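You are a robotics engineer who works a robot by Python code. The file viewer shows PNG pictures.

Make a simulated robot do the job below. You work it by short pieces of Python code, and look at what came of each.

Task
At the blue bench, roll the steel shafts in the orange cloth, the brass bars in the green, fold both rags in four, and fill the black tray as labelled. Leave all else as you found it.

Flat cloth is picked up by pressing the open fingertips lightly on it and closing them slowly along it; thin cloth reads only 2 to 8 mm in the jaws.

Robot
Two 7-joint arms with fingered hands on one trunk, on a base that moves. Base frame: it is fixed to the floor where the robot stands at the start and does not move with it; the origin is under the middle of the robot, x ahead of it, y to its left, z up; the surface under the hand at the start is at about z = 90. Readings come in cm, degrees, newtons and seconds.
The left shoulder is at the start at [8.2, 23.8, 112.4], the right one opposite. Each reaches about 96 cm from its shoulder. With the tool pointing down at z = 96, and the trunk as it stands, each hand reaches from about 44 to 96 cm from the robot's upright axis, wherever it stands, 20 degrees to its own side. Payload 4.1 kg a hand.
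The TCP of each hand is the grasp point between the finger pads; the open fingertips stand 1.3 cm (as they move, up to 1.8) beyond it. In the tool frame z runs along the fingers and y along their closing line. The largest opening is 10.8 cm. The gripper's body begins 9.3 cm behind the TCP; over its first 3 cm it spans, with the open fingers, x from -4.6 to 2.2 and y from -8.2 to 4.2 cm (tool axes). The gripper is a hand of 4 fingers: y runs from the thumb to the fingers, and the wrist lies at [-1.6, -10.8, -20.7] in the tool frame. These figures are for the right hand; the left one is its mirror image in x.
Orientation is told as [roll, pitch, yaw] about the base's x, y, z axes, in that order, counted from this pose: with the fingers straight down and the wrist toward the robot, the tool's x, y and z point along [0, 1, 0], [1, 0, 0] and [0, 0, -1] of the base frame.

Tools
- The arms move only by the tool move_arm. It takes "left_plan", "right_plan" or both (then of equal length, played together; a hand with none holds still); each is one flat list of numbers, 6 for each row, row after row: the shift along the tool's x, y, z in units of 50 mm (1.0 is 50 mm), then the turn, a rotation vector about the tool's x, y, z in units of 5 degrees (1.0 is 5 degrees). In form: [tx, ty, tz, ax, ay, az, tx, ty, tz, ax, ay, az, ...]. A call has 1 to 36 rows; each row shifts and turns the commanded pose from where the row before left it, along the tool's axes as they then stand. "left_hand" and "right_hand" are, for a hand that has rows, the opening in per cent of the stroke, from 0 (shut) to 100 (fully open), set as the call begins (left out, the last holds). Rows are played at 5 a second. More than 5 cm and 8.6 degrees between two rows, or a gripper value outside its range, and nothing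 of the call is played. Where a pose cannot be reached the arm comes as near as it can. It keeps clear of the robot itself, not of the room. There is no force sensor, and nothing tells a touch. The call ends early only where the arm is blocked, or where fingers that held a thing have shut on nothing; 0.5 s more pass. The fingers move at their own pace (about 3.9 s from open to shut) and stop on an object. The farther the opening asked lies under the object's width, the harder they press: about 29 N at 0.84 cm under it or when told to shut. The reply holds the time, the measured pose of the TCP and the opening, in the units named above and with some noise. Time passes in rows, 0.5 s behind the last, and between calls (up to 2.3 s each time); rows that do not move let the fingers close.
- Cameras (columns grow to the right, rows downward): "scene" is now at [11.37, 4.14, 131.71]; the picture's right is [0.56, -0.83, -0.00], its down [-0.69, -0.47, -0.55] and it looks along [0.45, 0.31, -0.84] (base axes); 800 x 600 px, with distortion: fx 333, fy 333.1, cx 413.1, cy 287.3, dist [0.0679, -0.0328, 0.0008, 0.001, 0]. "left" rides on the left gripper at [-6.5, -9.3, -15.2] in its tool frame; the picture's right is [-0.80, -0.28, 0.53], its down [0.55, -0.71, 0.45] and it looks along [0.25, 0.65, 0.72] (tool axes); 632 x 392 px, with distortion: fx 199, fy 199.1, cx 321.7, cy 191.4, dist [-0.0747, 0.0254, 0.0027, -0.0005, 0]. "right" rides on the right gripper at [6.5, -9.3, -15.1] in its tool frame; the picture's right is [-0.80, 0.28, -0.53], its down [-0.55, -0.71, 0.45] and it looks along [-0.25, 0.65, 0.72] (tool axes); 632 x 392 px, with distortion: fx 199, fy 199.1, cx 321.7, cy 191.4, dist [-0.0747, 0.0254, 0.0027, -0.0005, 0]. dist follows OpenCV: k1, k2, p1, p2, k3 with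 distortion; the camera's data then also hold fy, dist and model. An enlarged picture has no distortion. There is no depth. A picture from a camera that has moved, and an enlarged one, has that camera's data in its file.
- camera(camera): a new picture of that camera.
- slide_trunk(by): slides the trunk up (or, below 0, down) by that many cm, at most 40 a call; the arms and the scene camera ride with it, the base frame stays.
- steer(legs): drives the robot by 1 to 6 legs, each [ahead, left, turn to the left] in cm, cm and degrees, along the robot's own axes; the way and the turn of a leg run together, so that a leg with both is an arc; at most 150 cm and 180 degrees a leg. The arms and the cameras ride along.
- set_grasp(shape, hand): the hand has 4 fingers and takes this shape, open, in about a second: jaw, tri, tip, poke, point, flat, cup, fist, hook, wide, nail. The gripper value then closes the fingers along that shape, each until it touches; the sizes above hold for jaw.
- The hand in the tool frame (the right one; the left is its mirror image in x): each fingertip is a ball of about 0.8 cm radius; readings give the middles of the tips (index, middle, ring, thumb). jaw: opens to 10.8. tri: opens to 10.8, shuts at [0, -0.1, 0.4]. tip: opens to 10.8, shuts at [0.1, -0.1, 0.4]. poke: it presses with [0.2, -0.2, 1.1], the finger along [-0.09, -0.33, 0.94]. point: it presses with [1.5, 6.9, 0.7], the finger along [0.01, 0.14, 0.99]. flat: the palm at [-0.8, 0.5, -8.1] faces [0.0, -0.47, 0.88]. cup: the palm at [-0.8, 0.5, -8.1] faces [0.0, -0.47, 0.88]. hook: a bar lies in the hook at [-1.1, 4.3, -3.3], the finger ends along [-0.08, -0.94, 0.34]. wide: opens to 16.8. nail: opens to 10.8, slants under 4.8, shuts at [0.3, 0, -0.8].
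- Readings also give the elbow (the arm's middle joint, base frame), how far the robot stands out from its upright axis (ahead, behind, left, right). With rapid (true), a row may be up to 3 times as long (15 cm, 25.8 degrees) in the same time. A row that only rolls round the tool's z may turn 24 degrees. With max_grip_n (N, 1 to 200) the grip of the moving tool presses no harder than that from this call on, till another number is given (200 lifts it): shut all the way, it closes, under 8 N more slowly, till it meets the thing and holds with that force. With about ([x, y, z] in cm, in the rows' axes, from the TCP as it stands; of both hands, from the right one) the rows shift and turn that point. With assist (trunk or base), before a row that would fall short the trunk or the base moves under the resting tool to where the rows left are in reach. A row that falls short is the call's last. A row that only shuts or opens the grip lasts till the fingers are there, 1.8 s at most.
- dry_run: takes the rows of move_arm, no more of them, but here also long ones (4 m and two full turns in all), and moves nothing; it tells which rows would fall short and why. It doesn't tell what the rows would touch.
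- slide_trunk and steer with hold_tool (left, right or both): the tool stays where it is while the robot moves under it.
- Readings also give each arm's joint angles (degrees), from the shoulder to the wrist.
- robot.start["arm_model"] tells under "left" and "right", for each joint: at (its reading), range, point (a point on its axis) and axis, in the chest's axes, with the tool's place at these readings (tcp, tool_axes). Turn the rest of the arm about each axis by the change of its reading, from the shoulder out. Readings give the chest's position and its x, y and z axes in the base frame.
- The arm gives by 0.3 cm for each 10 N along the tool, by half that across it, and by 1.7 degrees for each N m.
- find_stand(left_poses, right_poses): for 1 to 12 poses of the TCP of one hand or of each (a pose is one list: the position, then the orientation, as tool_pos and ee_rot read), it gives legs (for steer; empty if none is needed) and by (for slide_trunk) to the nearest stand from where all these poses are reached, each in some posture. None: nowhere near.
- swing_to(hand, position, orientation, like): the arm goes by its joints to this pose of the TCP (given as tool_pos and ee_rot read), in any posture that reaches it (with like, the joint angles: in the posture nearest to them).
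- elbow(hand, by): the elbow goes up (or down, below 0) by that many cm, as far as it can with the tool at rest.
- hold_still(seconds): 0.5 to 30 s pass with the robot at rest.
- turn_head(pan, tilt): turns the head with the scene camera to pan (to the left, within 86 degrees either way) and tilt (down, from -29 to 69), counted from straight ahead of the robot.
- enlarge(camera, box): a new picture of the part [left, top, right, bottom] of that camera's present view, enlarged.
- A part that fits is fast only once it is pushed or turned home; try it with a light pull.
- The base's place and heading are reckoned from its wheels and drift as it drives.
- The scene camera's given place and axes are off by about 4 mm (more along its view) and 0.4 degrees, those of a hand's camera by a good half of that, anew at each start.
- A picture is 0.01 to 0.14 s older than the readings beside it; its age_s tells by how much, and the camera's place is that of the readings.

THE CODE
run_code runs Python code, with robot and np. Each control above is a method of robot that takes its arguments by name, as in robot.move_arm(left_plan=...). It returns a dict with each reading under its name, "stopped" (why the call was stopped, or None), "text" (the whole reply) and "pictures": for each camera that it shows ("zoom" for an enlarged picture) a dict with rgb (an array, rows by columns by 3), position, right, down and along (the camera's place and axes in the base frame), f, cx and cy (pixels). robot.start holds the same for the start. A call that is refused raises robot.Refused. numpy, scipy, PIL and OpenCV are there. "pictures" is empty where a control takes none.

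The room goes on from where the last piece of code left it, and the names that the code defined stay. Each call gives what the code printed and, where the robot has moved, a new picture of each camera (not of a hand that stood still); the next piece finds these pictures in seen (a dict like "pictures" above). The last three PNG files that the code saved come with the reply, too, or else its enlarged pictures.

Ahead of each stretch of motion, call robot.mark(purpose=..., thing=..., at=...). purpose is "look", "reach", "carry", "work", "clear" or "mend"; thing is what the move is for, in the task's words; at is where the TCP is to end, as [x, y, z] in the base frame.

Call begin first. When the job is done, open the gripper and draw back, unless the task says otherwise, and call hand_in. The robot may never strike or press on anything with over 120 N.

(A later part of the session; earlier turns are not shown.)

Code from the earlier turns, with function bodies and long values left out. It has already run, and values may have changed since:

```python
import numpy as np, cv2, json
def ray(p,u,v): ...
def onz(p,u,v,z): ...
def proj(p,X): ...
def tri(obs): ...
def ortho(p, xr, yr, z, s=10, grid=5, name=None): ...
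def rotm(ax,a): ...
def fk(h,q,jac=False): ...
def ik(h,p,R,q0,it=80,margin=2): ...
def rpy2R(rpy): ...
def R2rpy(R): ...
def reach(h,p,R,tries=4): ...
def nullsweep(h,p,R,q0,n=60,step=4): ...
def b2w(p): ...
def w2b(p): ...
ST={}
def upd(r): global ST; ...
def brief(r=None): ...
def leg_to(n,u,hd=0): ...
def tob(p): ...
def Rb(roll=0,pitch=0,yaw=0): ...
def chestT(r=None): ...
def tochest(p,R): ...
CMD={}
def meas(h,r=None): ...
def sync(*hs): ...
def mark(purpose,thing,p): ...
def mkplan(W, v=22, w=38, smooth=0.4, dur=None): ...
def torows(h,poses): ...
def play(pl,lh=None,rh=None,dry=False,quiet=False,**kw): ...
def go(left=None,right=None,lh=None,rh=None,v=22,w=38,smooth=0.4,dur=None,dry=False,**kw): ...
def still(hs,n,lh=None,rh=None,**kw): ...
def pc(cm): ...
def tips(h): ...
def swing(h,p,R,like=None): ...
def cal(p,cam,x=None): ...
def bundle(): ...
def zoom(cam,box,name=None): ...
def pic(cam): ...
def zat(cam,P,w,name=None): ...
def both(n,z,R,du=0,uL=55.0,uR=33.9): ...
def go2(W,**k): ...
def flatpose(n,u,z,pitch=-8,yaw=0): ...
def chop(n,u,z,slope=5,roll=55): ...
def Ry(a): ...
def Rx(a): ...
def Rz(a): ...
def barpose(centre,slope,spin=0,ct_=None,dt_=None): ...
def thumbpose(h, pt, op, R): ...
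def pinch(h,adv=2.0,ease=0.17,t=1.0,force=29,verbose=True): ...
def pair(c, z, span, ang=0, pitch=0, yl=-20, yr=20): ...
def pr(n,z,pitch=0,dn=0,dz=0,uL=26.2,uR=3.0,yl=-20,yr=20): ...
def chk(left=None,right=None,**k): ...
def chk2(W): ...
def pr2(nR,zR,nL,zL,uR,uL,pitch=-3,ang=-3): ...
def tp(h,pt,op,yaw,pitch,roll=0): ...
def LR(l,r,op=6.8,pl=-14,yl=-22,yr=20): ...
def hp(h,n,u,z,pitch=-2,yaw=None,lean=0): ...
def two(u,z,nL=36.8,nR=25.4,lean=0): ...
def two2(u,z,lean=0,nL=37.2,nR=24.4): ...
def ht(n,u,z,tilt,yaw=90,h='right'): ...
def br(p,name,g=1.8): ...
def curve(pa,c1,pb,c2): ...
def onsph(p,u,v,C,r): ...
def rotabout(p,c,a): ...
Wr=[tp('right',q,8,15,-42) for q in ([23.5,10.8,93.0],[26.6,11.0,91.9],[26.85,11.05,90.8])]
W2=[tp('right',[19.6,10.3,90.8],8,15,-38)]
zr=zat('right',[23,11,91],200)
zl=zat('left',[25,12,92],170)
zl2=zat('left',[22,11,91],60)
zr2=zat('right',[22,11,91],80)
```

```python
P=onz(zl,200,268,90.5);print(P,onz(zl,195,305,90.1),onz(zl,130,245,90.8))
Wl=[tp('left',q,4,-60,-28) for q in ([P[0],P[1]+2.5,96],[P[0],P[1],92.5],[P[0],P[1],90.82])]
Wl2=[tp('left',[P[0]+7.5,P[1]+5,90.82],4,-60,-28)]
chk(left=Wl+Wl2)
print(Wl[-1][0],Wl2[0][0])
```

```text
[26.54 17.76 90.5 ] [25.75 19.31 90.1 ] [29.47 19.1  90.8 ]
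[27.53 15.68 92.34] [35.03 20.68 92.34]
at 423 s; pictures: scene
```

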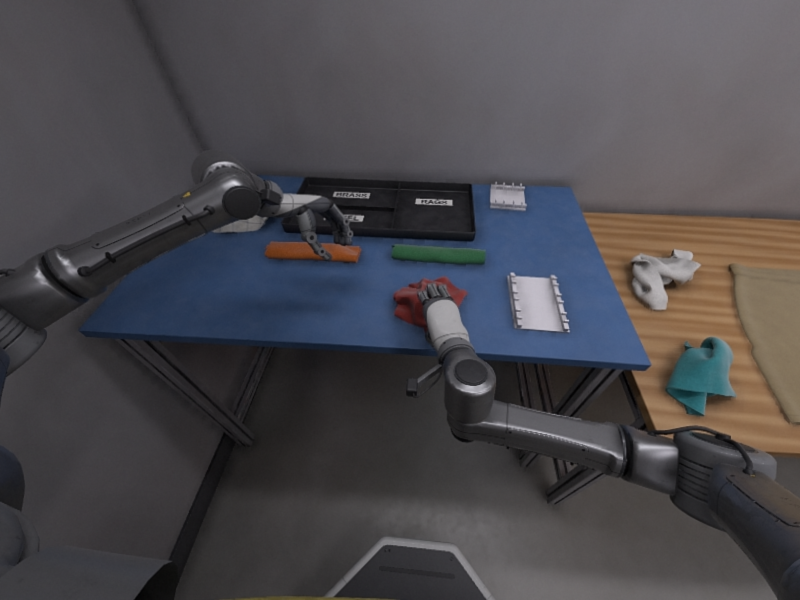

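```python
Rl=Rz(-15)@Rx(-38)@Rb()
def rp(pt,R=Rl): return np.array(pt,float)-R@np.array([2.73,2.85,0.05]),R
Wl=[rp([27,23,95.5]),rp([26.7,18.6,92.5]),rp([26.7,18.3,90.8])]
Wl2=[rp([34,23.5,90.8])]
chk(left=Wl+Wl2)
for t in ([-0.9,2.7,0.4],[1,2.7,0.4],[0.14,-2.8,0.28],[-2.5,4.2,-9]): print(Wl[-1][0]+Rl@t)
mark('mend','red rag: draw the heap off the corner',Wl2[-1][0])
go(left=Wl,dur=[0.9,0.5,0.4],smooth=0.3)
print(tips('left'))
go(left=Wl2,dur=[1.3],smooth=0.3)
zl=zat('left',[25,13,91],200);br(zl,'zl.png',1.8)
zr=zat('right',[23,11,91],200);br(zr,'zr.png',2.0)
```

```text
[25.76 15.37 92.76]
[26.15 16.81 91.59]
[20.68 17.65 92.21]
[ 28.38  19.35 101.15]
left t 425.8 at [23.38, 16.96, 92.61] err [-0.01, -0.03, 0.09] [0.1, -0.2, 0.0] open 4.01 elb [ -9.32  55.89 105.7 ] q [25, 40, -45, 112, 43, -46, 56]
[[25.8  15.32 92.83]
 [26.16 16.74 91.72]
 [26.68 18.31 90.96]
 [20.65 17.71 92.26]]
left t 427.7 at [30.59, 22.14, 92.59] err [-0.11, -0.05, 0.07] [0.0, -0.2, 0.0] open 4.05 elb [ -5.39  57.06 109.7 ] q [33, 43, -45, 100, 61, -41, 43]
at 428 s; pictures: scene, left, zl.png, zr.png
```

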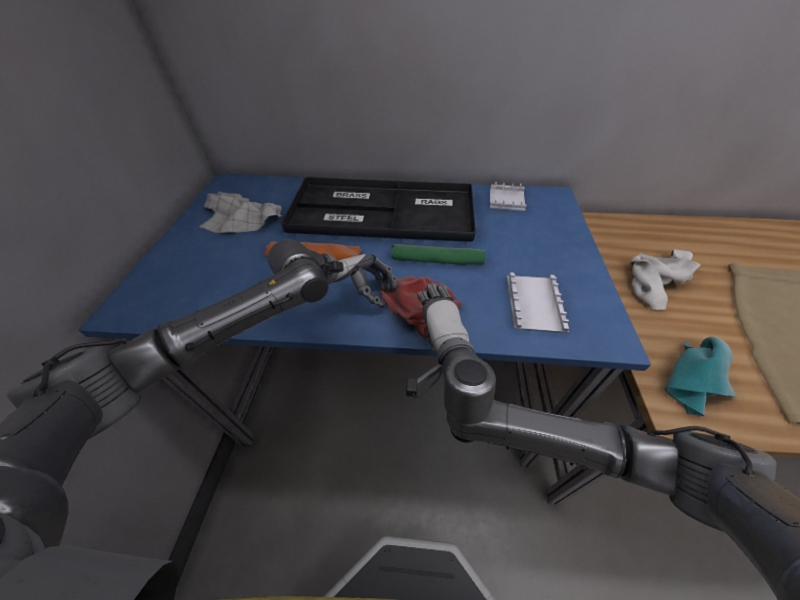

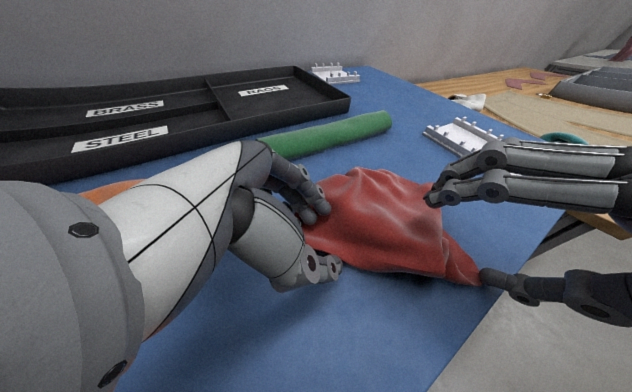

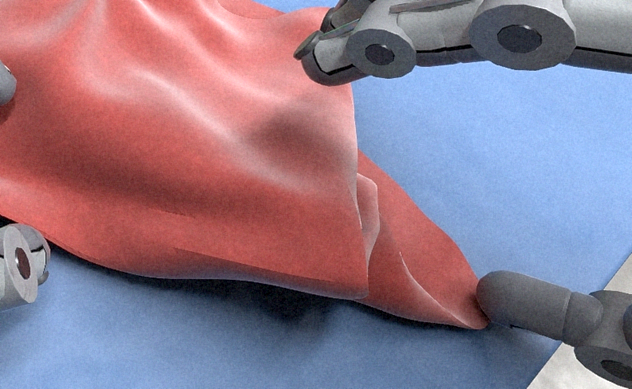

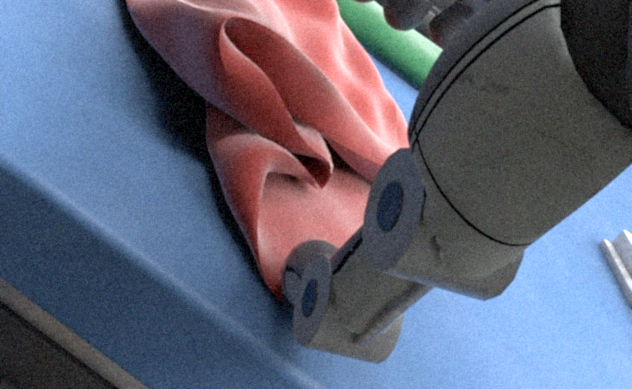

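```python
for q in [(362,155),(420,210),(465,255),(485,327),(430,322),(370,305)]: print(q,onz(zl,*q,90.15))
print(tri([(zl,402,252),(zr,267,173)]),tri([(zl,366,297),(zr,225,22)]),tri([(zl,378,190),(zr,322,186)]))
ortho(zr,(17,32),(2,18),90.2,s=40,grid=1,name='o.png');
ortho(zl,(17,32),(2,18),90.2,s=40,grid=1,name='o2.png');
```

```text
(362, 155) [25.02  8.96 90.15]
(420, 210) [22.56  9.16 90.15]
(465, 255) [20.83  9.38 90.15]
(485, 327) [19.25 11.16 90.15]
(430, 322) [20.23 12.55 90.15]
(370, 305) [21.5  13.74 90.15]
(array([21.96, 12.46, 91.13]), [0.25, 0.25]) (array([21.95, 16.4 , 93.78]), [0.16, 0.16]) (array([23.73, 10.71, 90.87]), [0.13, 0.13])
at 428 s; pictures: o.png, o2.png
```

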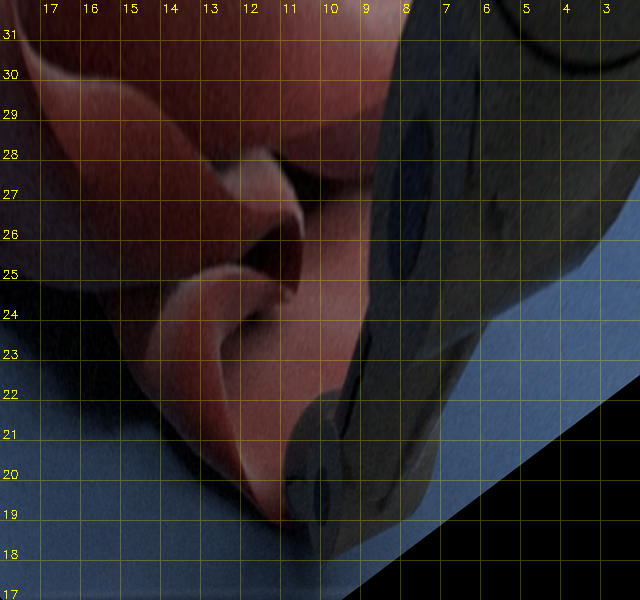

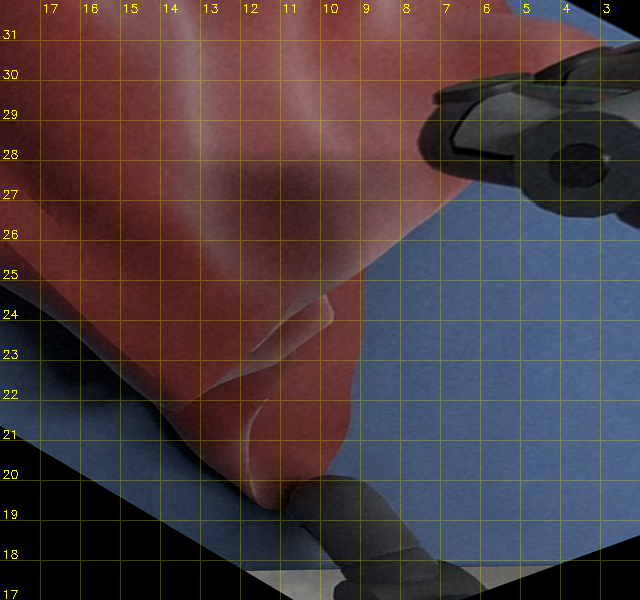

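```python
go(left=[rp([34.5,30,90.78])],dur=[1.0],smooth=0.3)
zl=zat('left',[25,14,91],200);br(zl,'zl.png',1.8)
zr=zat('right',[23,11,91],200);br(zr,'zr.png',2.0)
```

```text
left t 429.4 at [31.16, 28.56, 92.54] err [-0.04, -0.13, 0.04] [-0.1, -0.2, -0.0] open 4.05 elb [ -6.49  60.24 112.4 ] q [33, 50, -44, 97, 73, -38, 33]
at 429 s; pictures: scene, left, zl.png, zr.png
```

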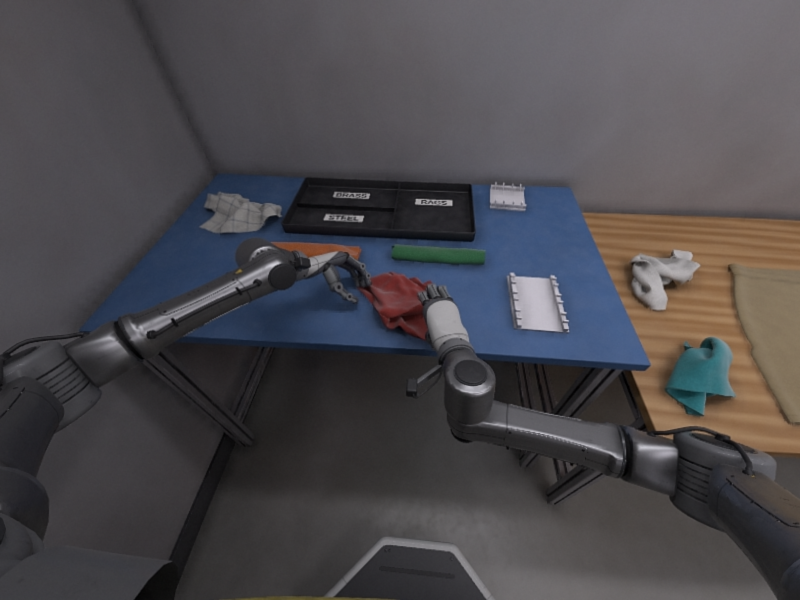

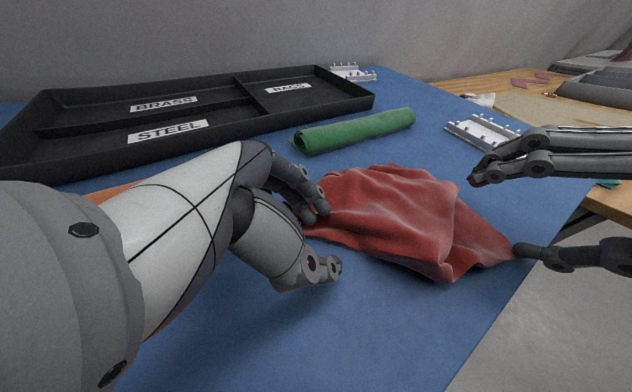

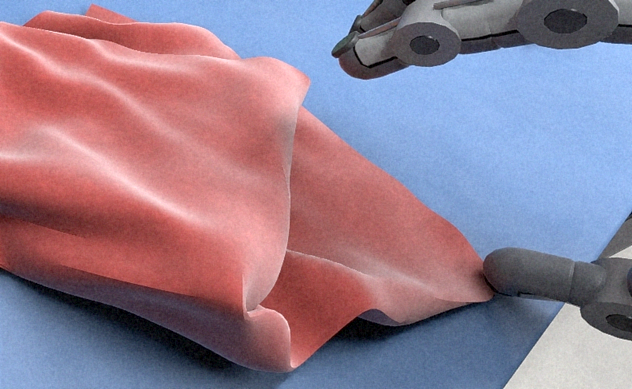

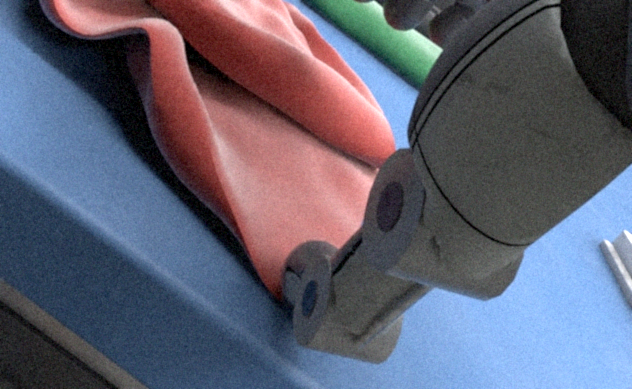

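```python
OP=3.4
Rw=Rz(-10)@Rx(-60)@Rb()
W=[((CMD['left'][0]+[0,0.5,2.5],None),tp('right',[19.9,10.4,92.2],8,17,-34)),((np.array([31,34,101.]),Rz(-12)@Rx(-50)@Rb()),tp('right',[20.1,10.6,92.2],OP,28,-2))]
chk2(W)
mark('reach','red rag: corner',W[-1][1][0])
go2(W,rh=pc(OP),dur=[0.35,1.4],smooth=0.3)
print(tips('right'))
zr=zat('right',[22,11.5,91],150);br(zr,'zr.png',2.0)
z=zat('scene',[28,16,91],130);br(z,'z.png',1.5)
ortho(zr,(16,30),(4,20),90.15,s=40,grid=1,name='o.png');
```

```text
left t 432.1 at [31.01, 33.94, 100.96] err [0.01, -0.06, -0.04] [-0.1, -0.2, -0.1] open 4.05 elb [ -8.83  64.12 115.7 ] q [31, 57, -33, 99, 96, -41, 26]
right t 432.1 at [22.16, 11.94, 92.49] err [-0.02, 0.08, -0.06] [0.1, 0.3, 0.1] open 3.33 elb [  2.79 -27.72 112.1 ] q [49, 34, -75, 114, 19, -70, 66]
[[23.85 13.83 92.2 ]
 [24.81 12.24 92.16]
 [25.72 10.72 92.55]
 [19.99 10.57 92.11]]
at 432 s; pictures: scene, right, left, zr.png, z.png, o.png
```

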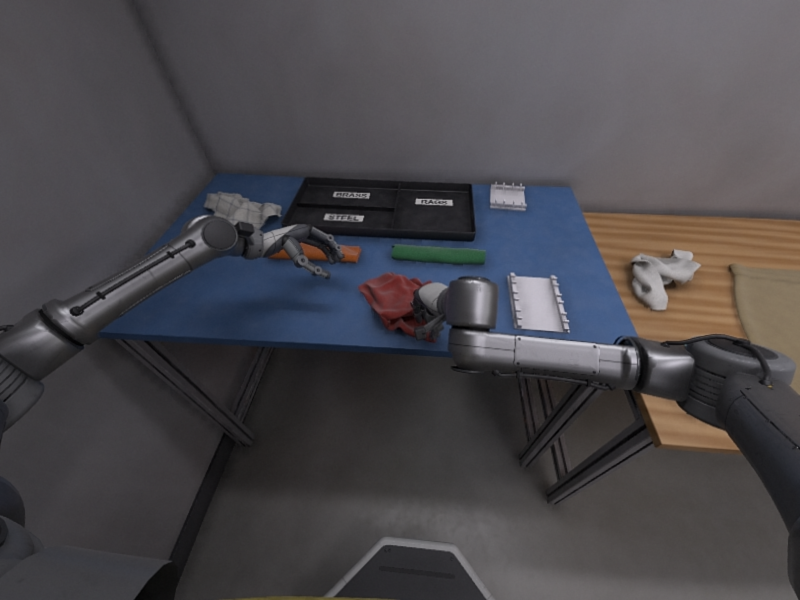

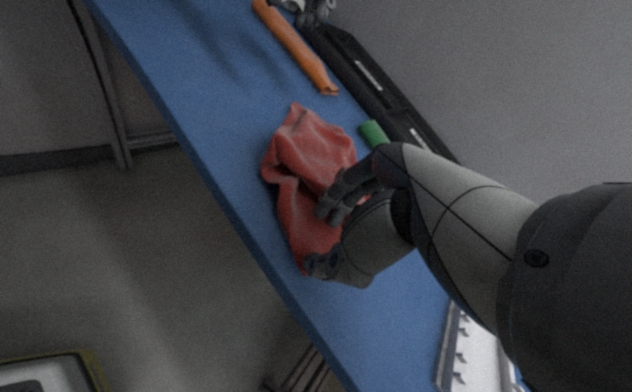

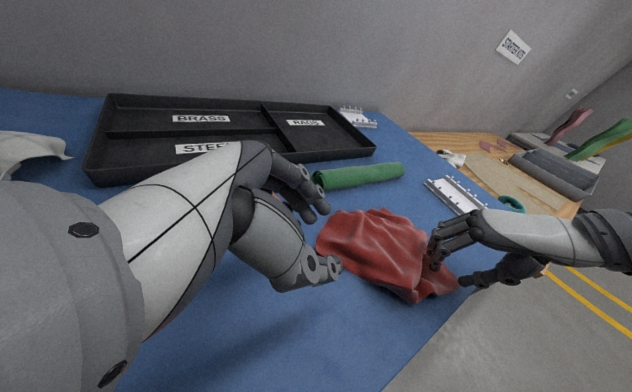

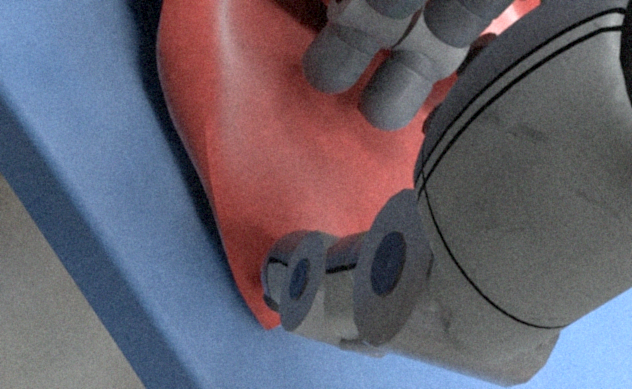

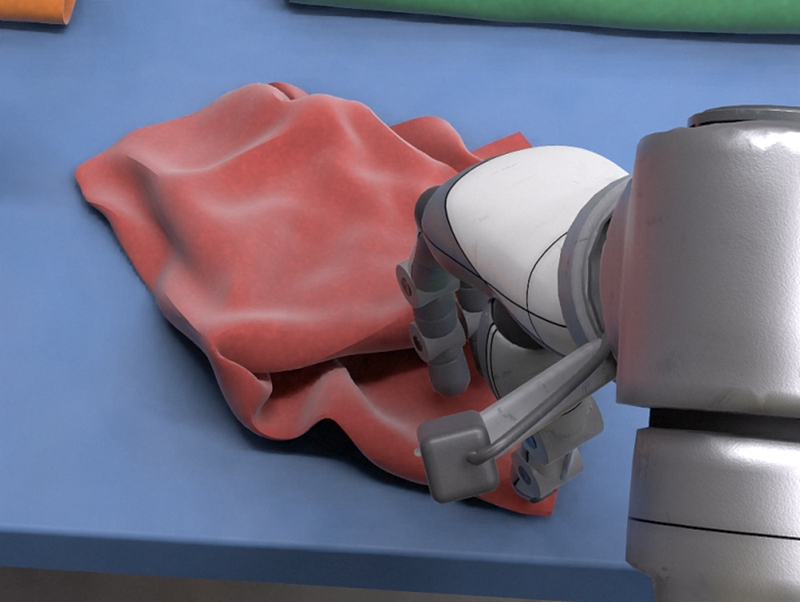

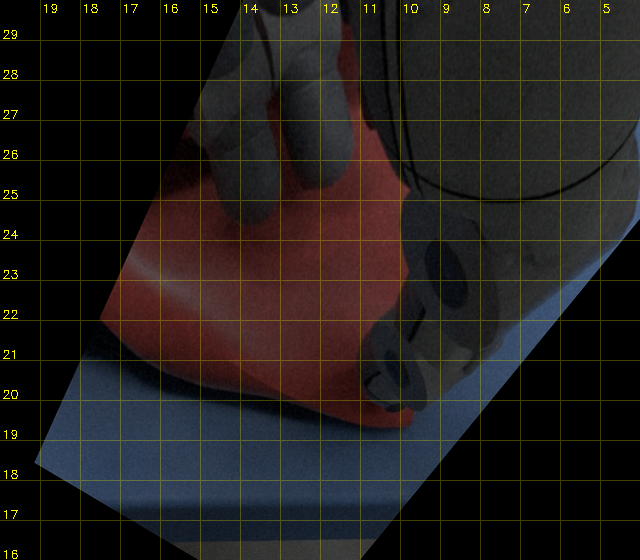

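```python
go(right=[tp('right',[20.25,10.6,90.78],OP,32,-2)],dur=[0.5],smooth=0.2)
print(tips('right'))
pinch('right')
zr=zat('right',[23,12.5,91],150);br(zr,'zr.png',2.0)
zl=zat('left',[23,12.5,91],80);br(zl,'zl.png',2.0)
```

```text
right t 433.1 at [22.14, 12.09, 91.46] err [-0.1, 0.09, 0.33] [-0.2, 0.3, 0.0] open 3.37 elb [  2.73 -27.91 112.2 ] q [49, 34, -76, 112, 20, -66, 63]
[[23.7  14.09 91.16]
 [24.77 12.57 91.13]
 [25.78 11.11 91.52]
 [20.07 10.57 91.09]]
right t 435.7 at [23.86, 13.06, 91.44] err [-0.07, -0.0, 0.14] [-0.2, 0.3, 0.0] open 0.0 elb [  3.54 -26.7  112.4 ] q [50, 32, -75, 109, 22, -64, 62]
[[0.89, -0.27, 0.28], [-0.95, -0.12, 0.36], [-2.69, 0.06, 0.02], [0.03, -1.7, 0.14]]
at 436 s; pictures: scene, right, zr.png, zl.png
```

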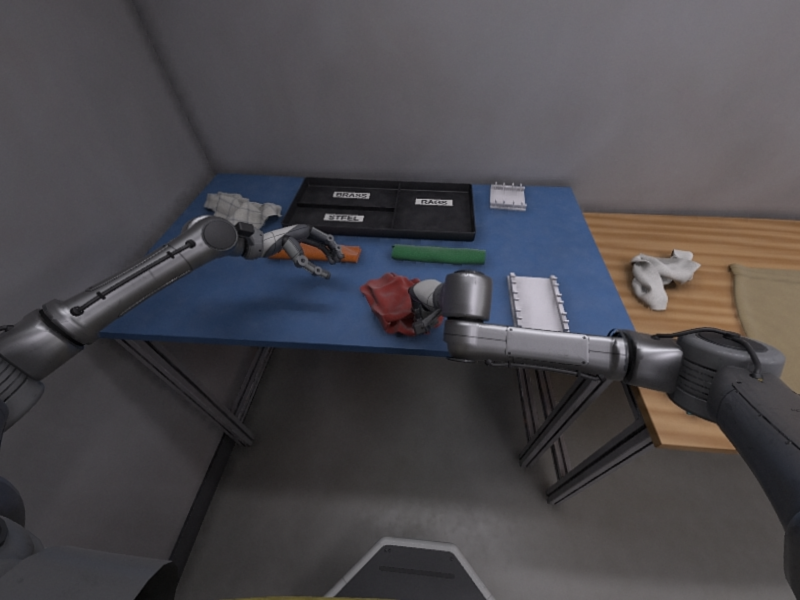

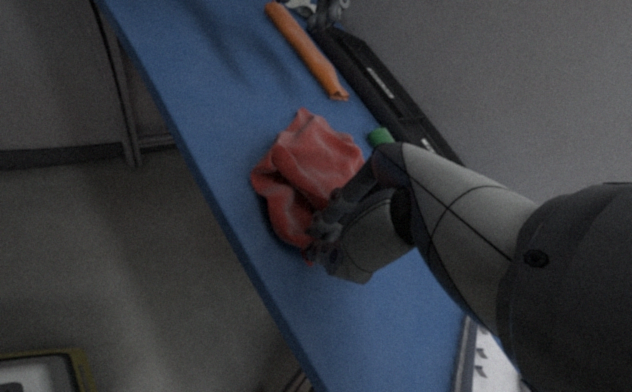

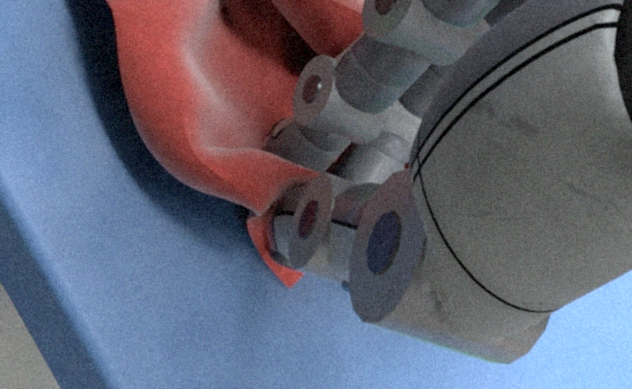

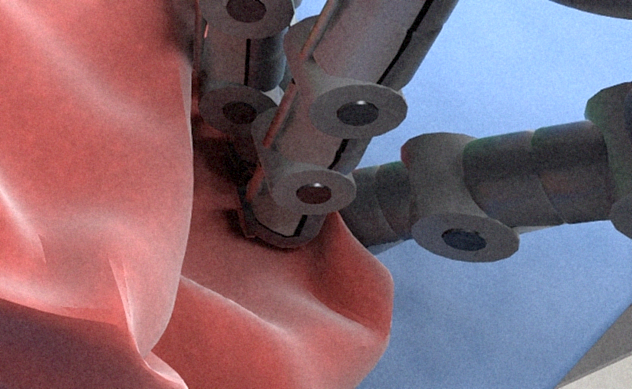

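```python
p_,R_=CMD['right']
go(right=[(p_+[0,0,0.3],R_),(None,None)],dur=[0.4,0.5],smooth=0.2)
print(ST['right_fingertips'])
```

```text
right t 437.4 at [23.83, 13.11, 91.6] err [-0.11, 0.05, -0.0] [-0.2, 0.3, 0.0] open 0.0 elb [  3.57 -26.6  112.4 ] q [50, 32, -75, 109, 22, -65, 62]
[[0.77, -0.19, 0.3], [-0.94, 0.06, 0.51], [-2.69, 0.06, 0.02], [0.04, -1.48, 0.18]]
at 437 s; pictures: scene
```

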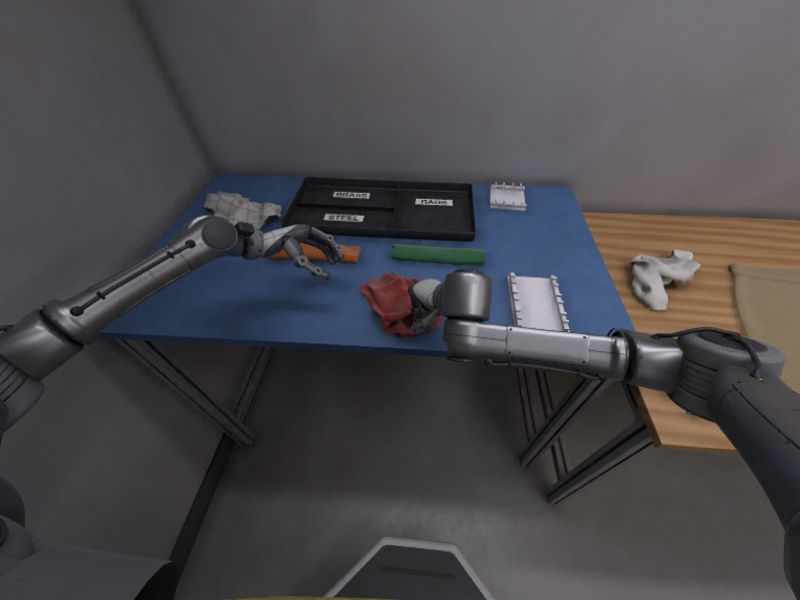

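```python
Rh=Rz(25)@Ry(-8)@Rb()
Wr=[(np.array([24.5,13.3,95.]),None),(np.array([27,13.5,103.]),None)]
chk(right=Wr+[(np.array([31,7,130.]),Rh)])
mark('carry','red rag: hang it by the corner',[31,7,130])
go(right=Wr,v=[7,13])
print(ST['right_fingertips'])
zl=zat('left',[27,13.5,99],160);br(zl,'zl.png',1.8)
```

```text
right t 439.5 at [26.94, 13.55, 102.99] err [-0.06, 0.05, -0.01] [-0.2, 0.3, 0.0] open 0.0 elb [  7.58 -26.51 119.7 ] q [61, 35, -70, 114, 36, -71, 60]
[[0.77, -0.19, 0.3], [-0.86, 0.09, 0.49], [-2.69, 0.06, 0.02], [0.04, -1.48, 0.18]]
at 440 s; pictures: scene, right, zl.png
```

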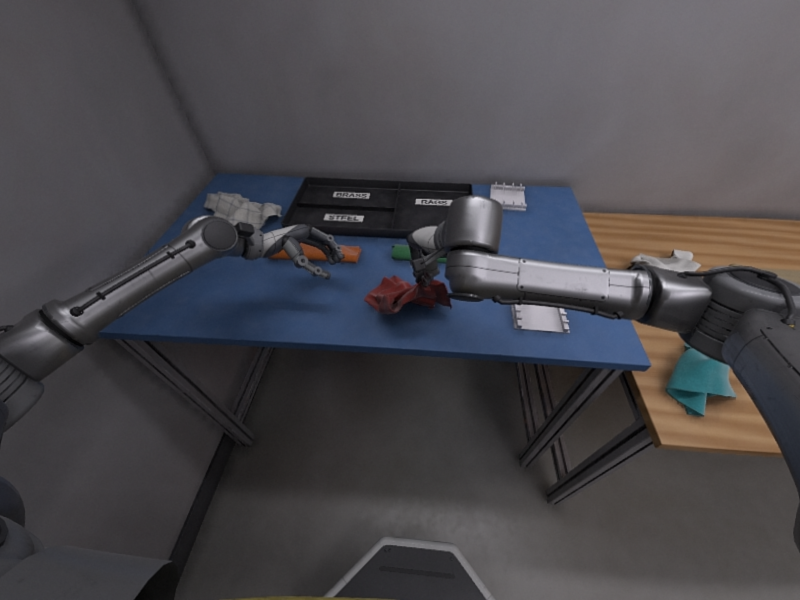

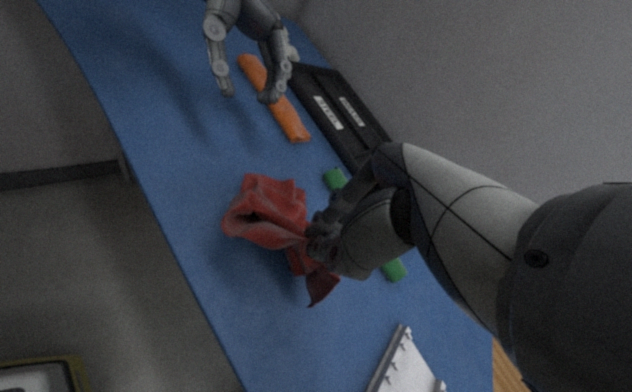

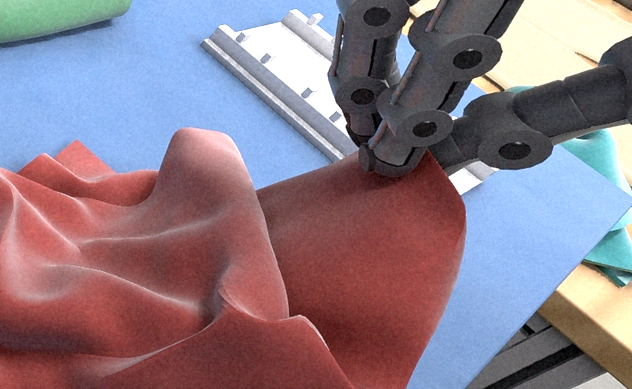

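```python
go(right=[(np.array([30,12,118.]),None),(np.array([31,10,133.]),Rh)],v=16)
z=zat('scene',[31,12,110],260);br(z,'z.png',1.4)
zl=zat('left',[31,12,103],220);br(zl,'zl.png',1.8)
```

```text
right t 443.2 at [30.97, 10.01, 132.93] err [-0.03, 0.01, -0.07] [-0.0, 0.1, 0.2] open 0.0 elb [  9.87 -27.23 137.6 ] q [85, 44, -52, 113, 62, -85, 59]
at 445 s; pictures: scene, right, z.png, zl.png
```

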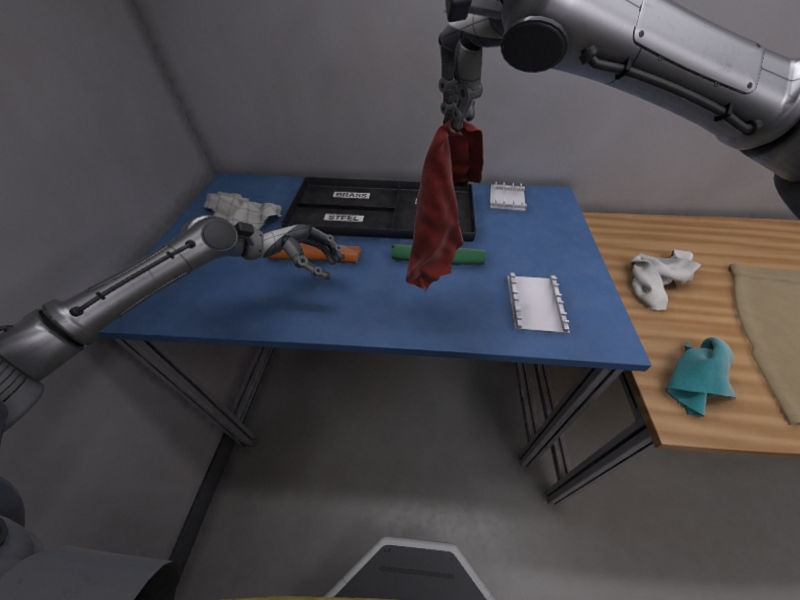

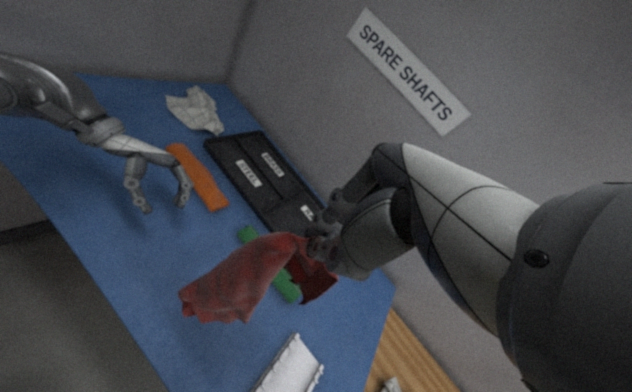

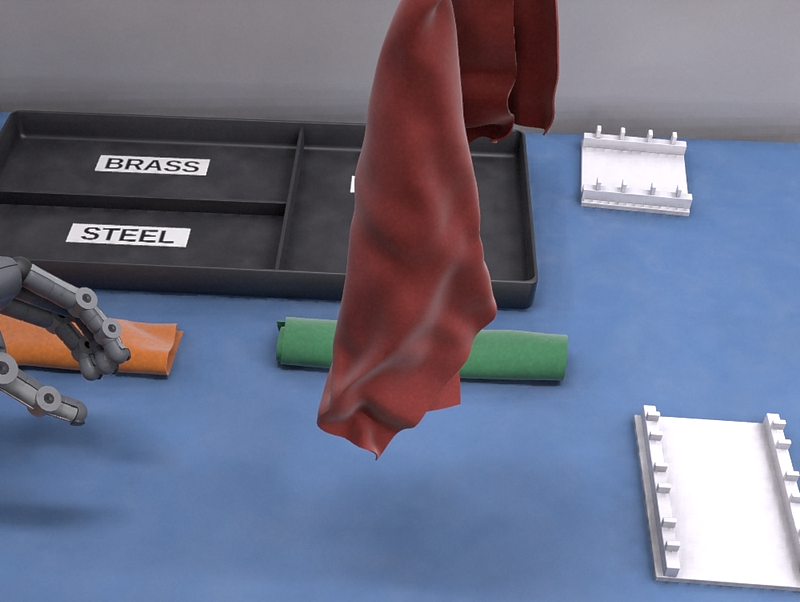

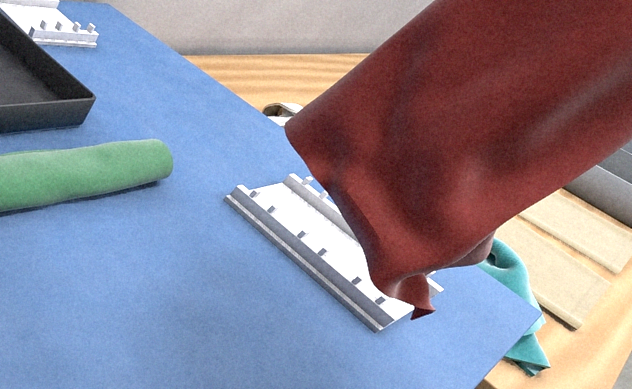

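```python
z=zat('scene',[32,8,127],110);br(z,'z.png',2.0)
zr=zat('right',[33,9,128],200);br(zr,'zr.png',2.2)
p=pic('left');br(p,'zl.png',1.6)
print(tips('right'))
```

```text
[[ 30.51  10.64 132.61]
 [ 31.48   9.3  132.46]
 [ 32.18   7.6  132.92]
 [ 29.65   9.43 132.55]]
at 448 s; pictures: z.png, zr.png, zl.png
```

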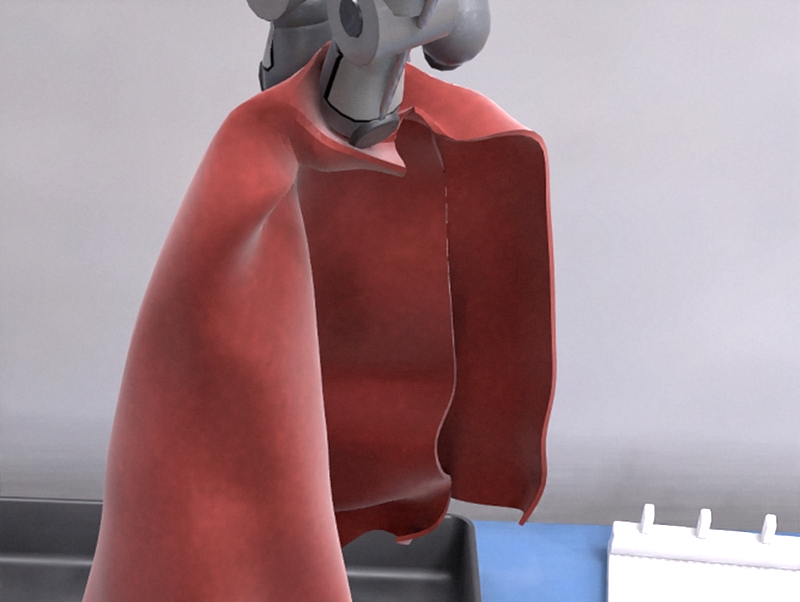

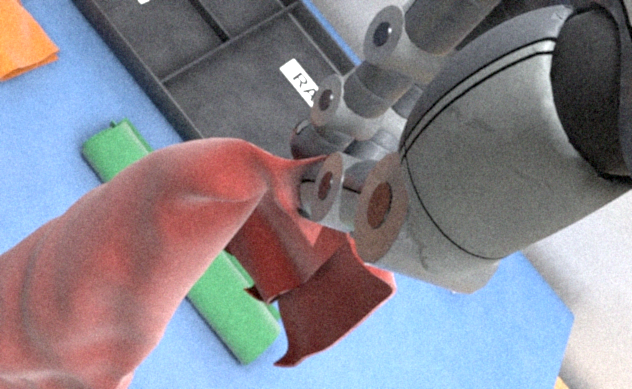

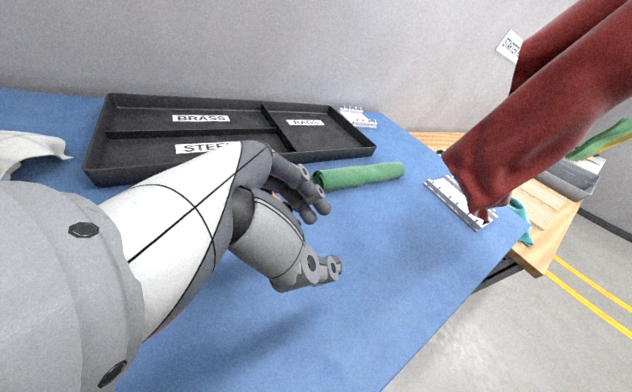

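```python
print('corner',tri([(z,523,523),(zr,276,365)]))
print('bend',tri([(z,545,145),(zr,396,290)]))
print('tip',tri([(z,403,175),(zr,318,245)]))
print('inner',tri([(z,400,543),(zr,246,290)]))
r=upd(robot.hold_still(seconds=1.0))
p=pic('scene');br(p,'s.png',1.3)
z2=zat('scene',[32,8,115],240);br(z2,'z.png',1.8)
```

```text
corner (array([ 30.27,   4.68, 122.66]), [0.04, 0.04])
bend (array([ 30.33,   5.51, 131.19]), [0.0, 0.0])
tip (array([ 29.21,   8.29, 130.98]), [0.09, 0.09])
inner (array([ 32.23,   7.26, 120.8 ]), [0.04, 0.04])
at 449 s; pictures: scene, s.png, z.png
```

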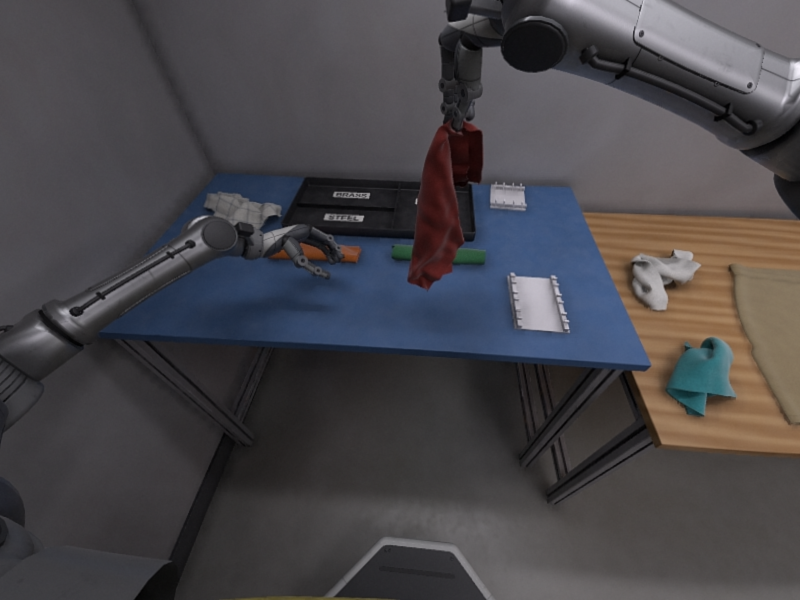

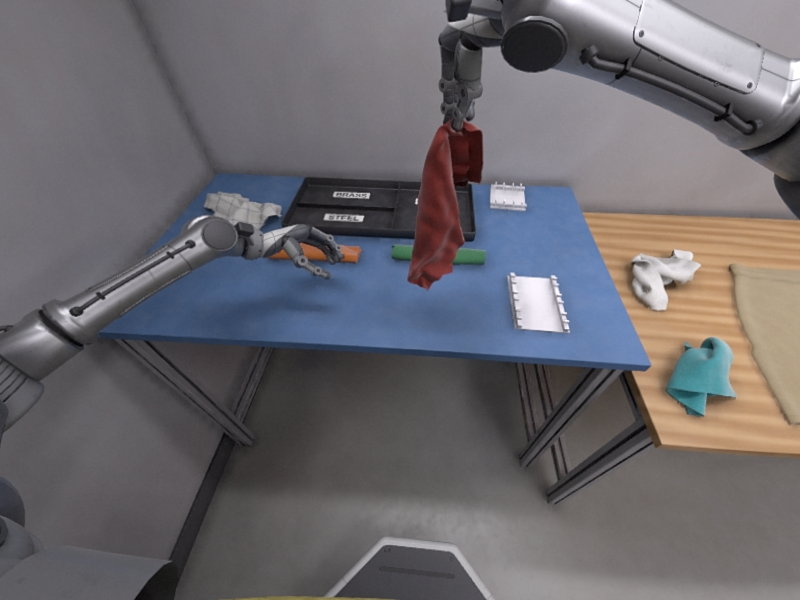

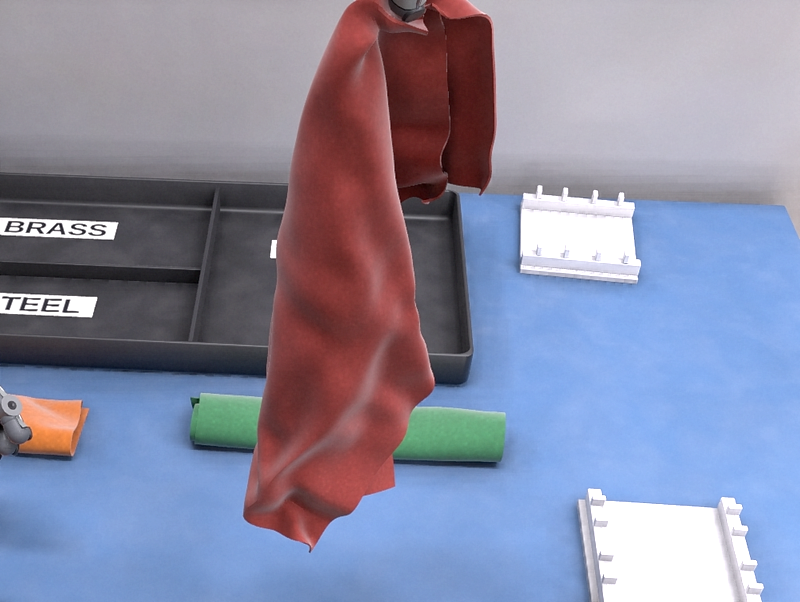

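```python
z=zat('scene',[29,12,105],90);br(z,'z.png',2.0)
zl=zat('left',[29,12,106],190);br(zl,'zl.png',2.4)
zr=zat('right',[28,12,106],110);br(zr,'zr.png',2.4)
```

```text
at 449 s; pictures: z.png, zl.png, zr.png
```

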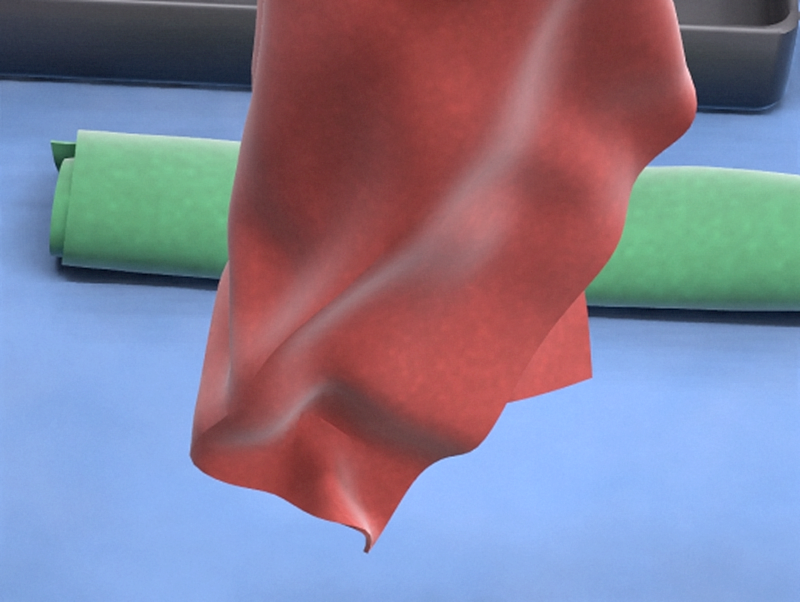

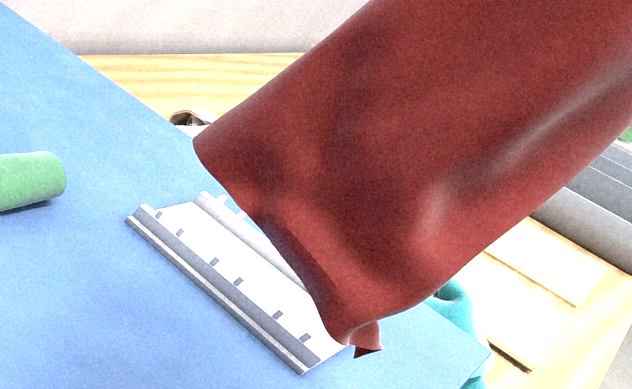

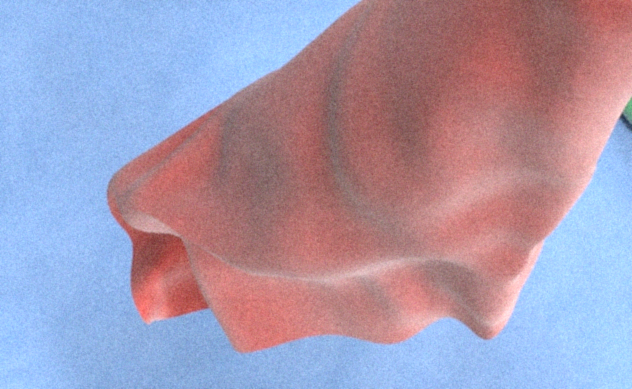

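```python
print('spike',tri([(z,367,552),(zl,355,358),(zr,150,322)]))
print('leftfold',tri([(z,192,457),(zl,338,342),(zr,110,195)]))
print('bump',tri([(z,472,450),(zr,243,352)]))
print('knob',tri([(z,694,115),(zr,492,338)]))
Pp=np.array([30.5,9.8,132.3])
for r_0 in(27,30,33): print(r_0,'far corner',onsph(z,592,378,Pp,r_0),'far fold',onsph(zl,195,145,Pp,r_0))
curve(zl,[(200,160),(230,195),(262,228),(290,270),(315,305),(330,335)],z,[(222,275),(210,330),(198,400),(192,457)])
```

```text
spike (array([ 23.62,  12.26, 102.12]), [0.06, 0.04, 0.08])
leftfold (array([ 24.3 ,  16.16, 103.96]), [0.27, 0.11, 0.26])
bump (array([ 24.46,   9.93, 104.91]), [0.15, 0.15])
knob (array([ 27.62,   5.95, 112.22]), [0.02, 0.02])
27 far corner [array([  3.8,   9.3, 128.2]), array([ 26.1,   7.5, 105.8])] far fold [array([ 30.4,  22.8, 108.6]), array([ 33.1,  14.7, 105.9])]
30 far corner [array([  0.5,   9.6, 131.6]), array([ 29.4,   7.2, 102.4])] far fold [array([ 27.5,  31.2, 111.5]), array([ 36. ,   6.3, 103. ])]
33 far corner [array([ -2.4,   9.9, 134.5]), array([32.3,  7. , 99.5])] far fold [array([ 25.7,  36.3, 113.2]), array([ 37.7,   1.2, 101.3])]
(200, 160) [222. 275.] [ 31.2  16.2 105.1] [1.27, 1.27]
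(230, 195) [222. 275.] [ 30.   16.1 105.2] [0.53, 0.53]
(262, 228) [220. 286.] [ 28.7  16.1 105.4] [0.01, 0.01]
(290, 270) [206. 354.] [ 27.   16.3 104.8] [0.01, 0.01]
(315, 305) [197. 410.] [ 25.6  16.3 104.4] [0.0, 0.0]
(330, 335) [192. 457.] [ 24.6  16.4 103.9] [0.0, 0.0]
at 449 s; pictures: none, as the robot has not moved
```

```python
Rr=Rz(90)@Ry(-8)@Rb()
Rl=Rz(-22)@Rx(-72)@Rb()
W=[((np.array([34,29,104.]),Rl),(np.array([30,10,128.]),Rr))]
chk2(W)
mark('reach','red rag: other end of the crease',[32,15,103])
go2(W,lh=pc(6),w=26,smooth=0.8)
z=zat('scene',[29,12,103],110);br(z,'z.png',1.8)
zl=zat('left',[30,12,102],190);br(zl,'zl.png',2.2)
zr=zat('right',[30,12,104],160);br(zr,'zr.png',2.4)
print(ST['right_fingertips'])
```

```text
left t 453.3 at [33.96, 28.89, 103.92] err [-0.04, -0.11, -0.08] [-0.2, -0.0, 0.1] open 5.85 elb [ -2.86  56.79 112.1 ] q [37, 43, -23, 75, 120, -60, 7]
right t 453.3 at [29.94, 9.97, 128.0] err [-0.06, -0.03, 0.0] [0.2, -0.0, -0.2] open 0.0 elb [ 10.12 -27.1  132.8 ] q [78, 41, -40, 93, 105, -77, -21]
[[0.9, -0.18, 0.28], [-0.86, 0.09, 0.49], [-2.69, 0.06, 0.02], [0.04, -1.31, 0.26]]
at 453 s; pictures: scene, right, left, z.png, zl.png, zr.png
```

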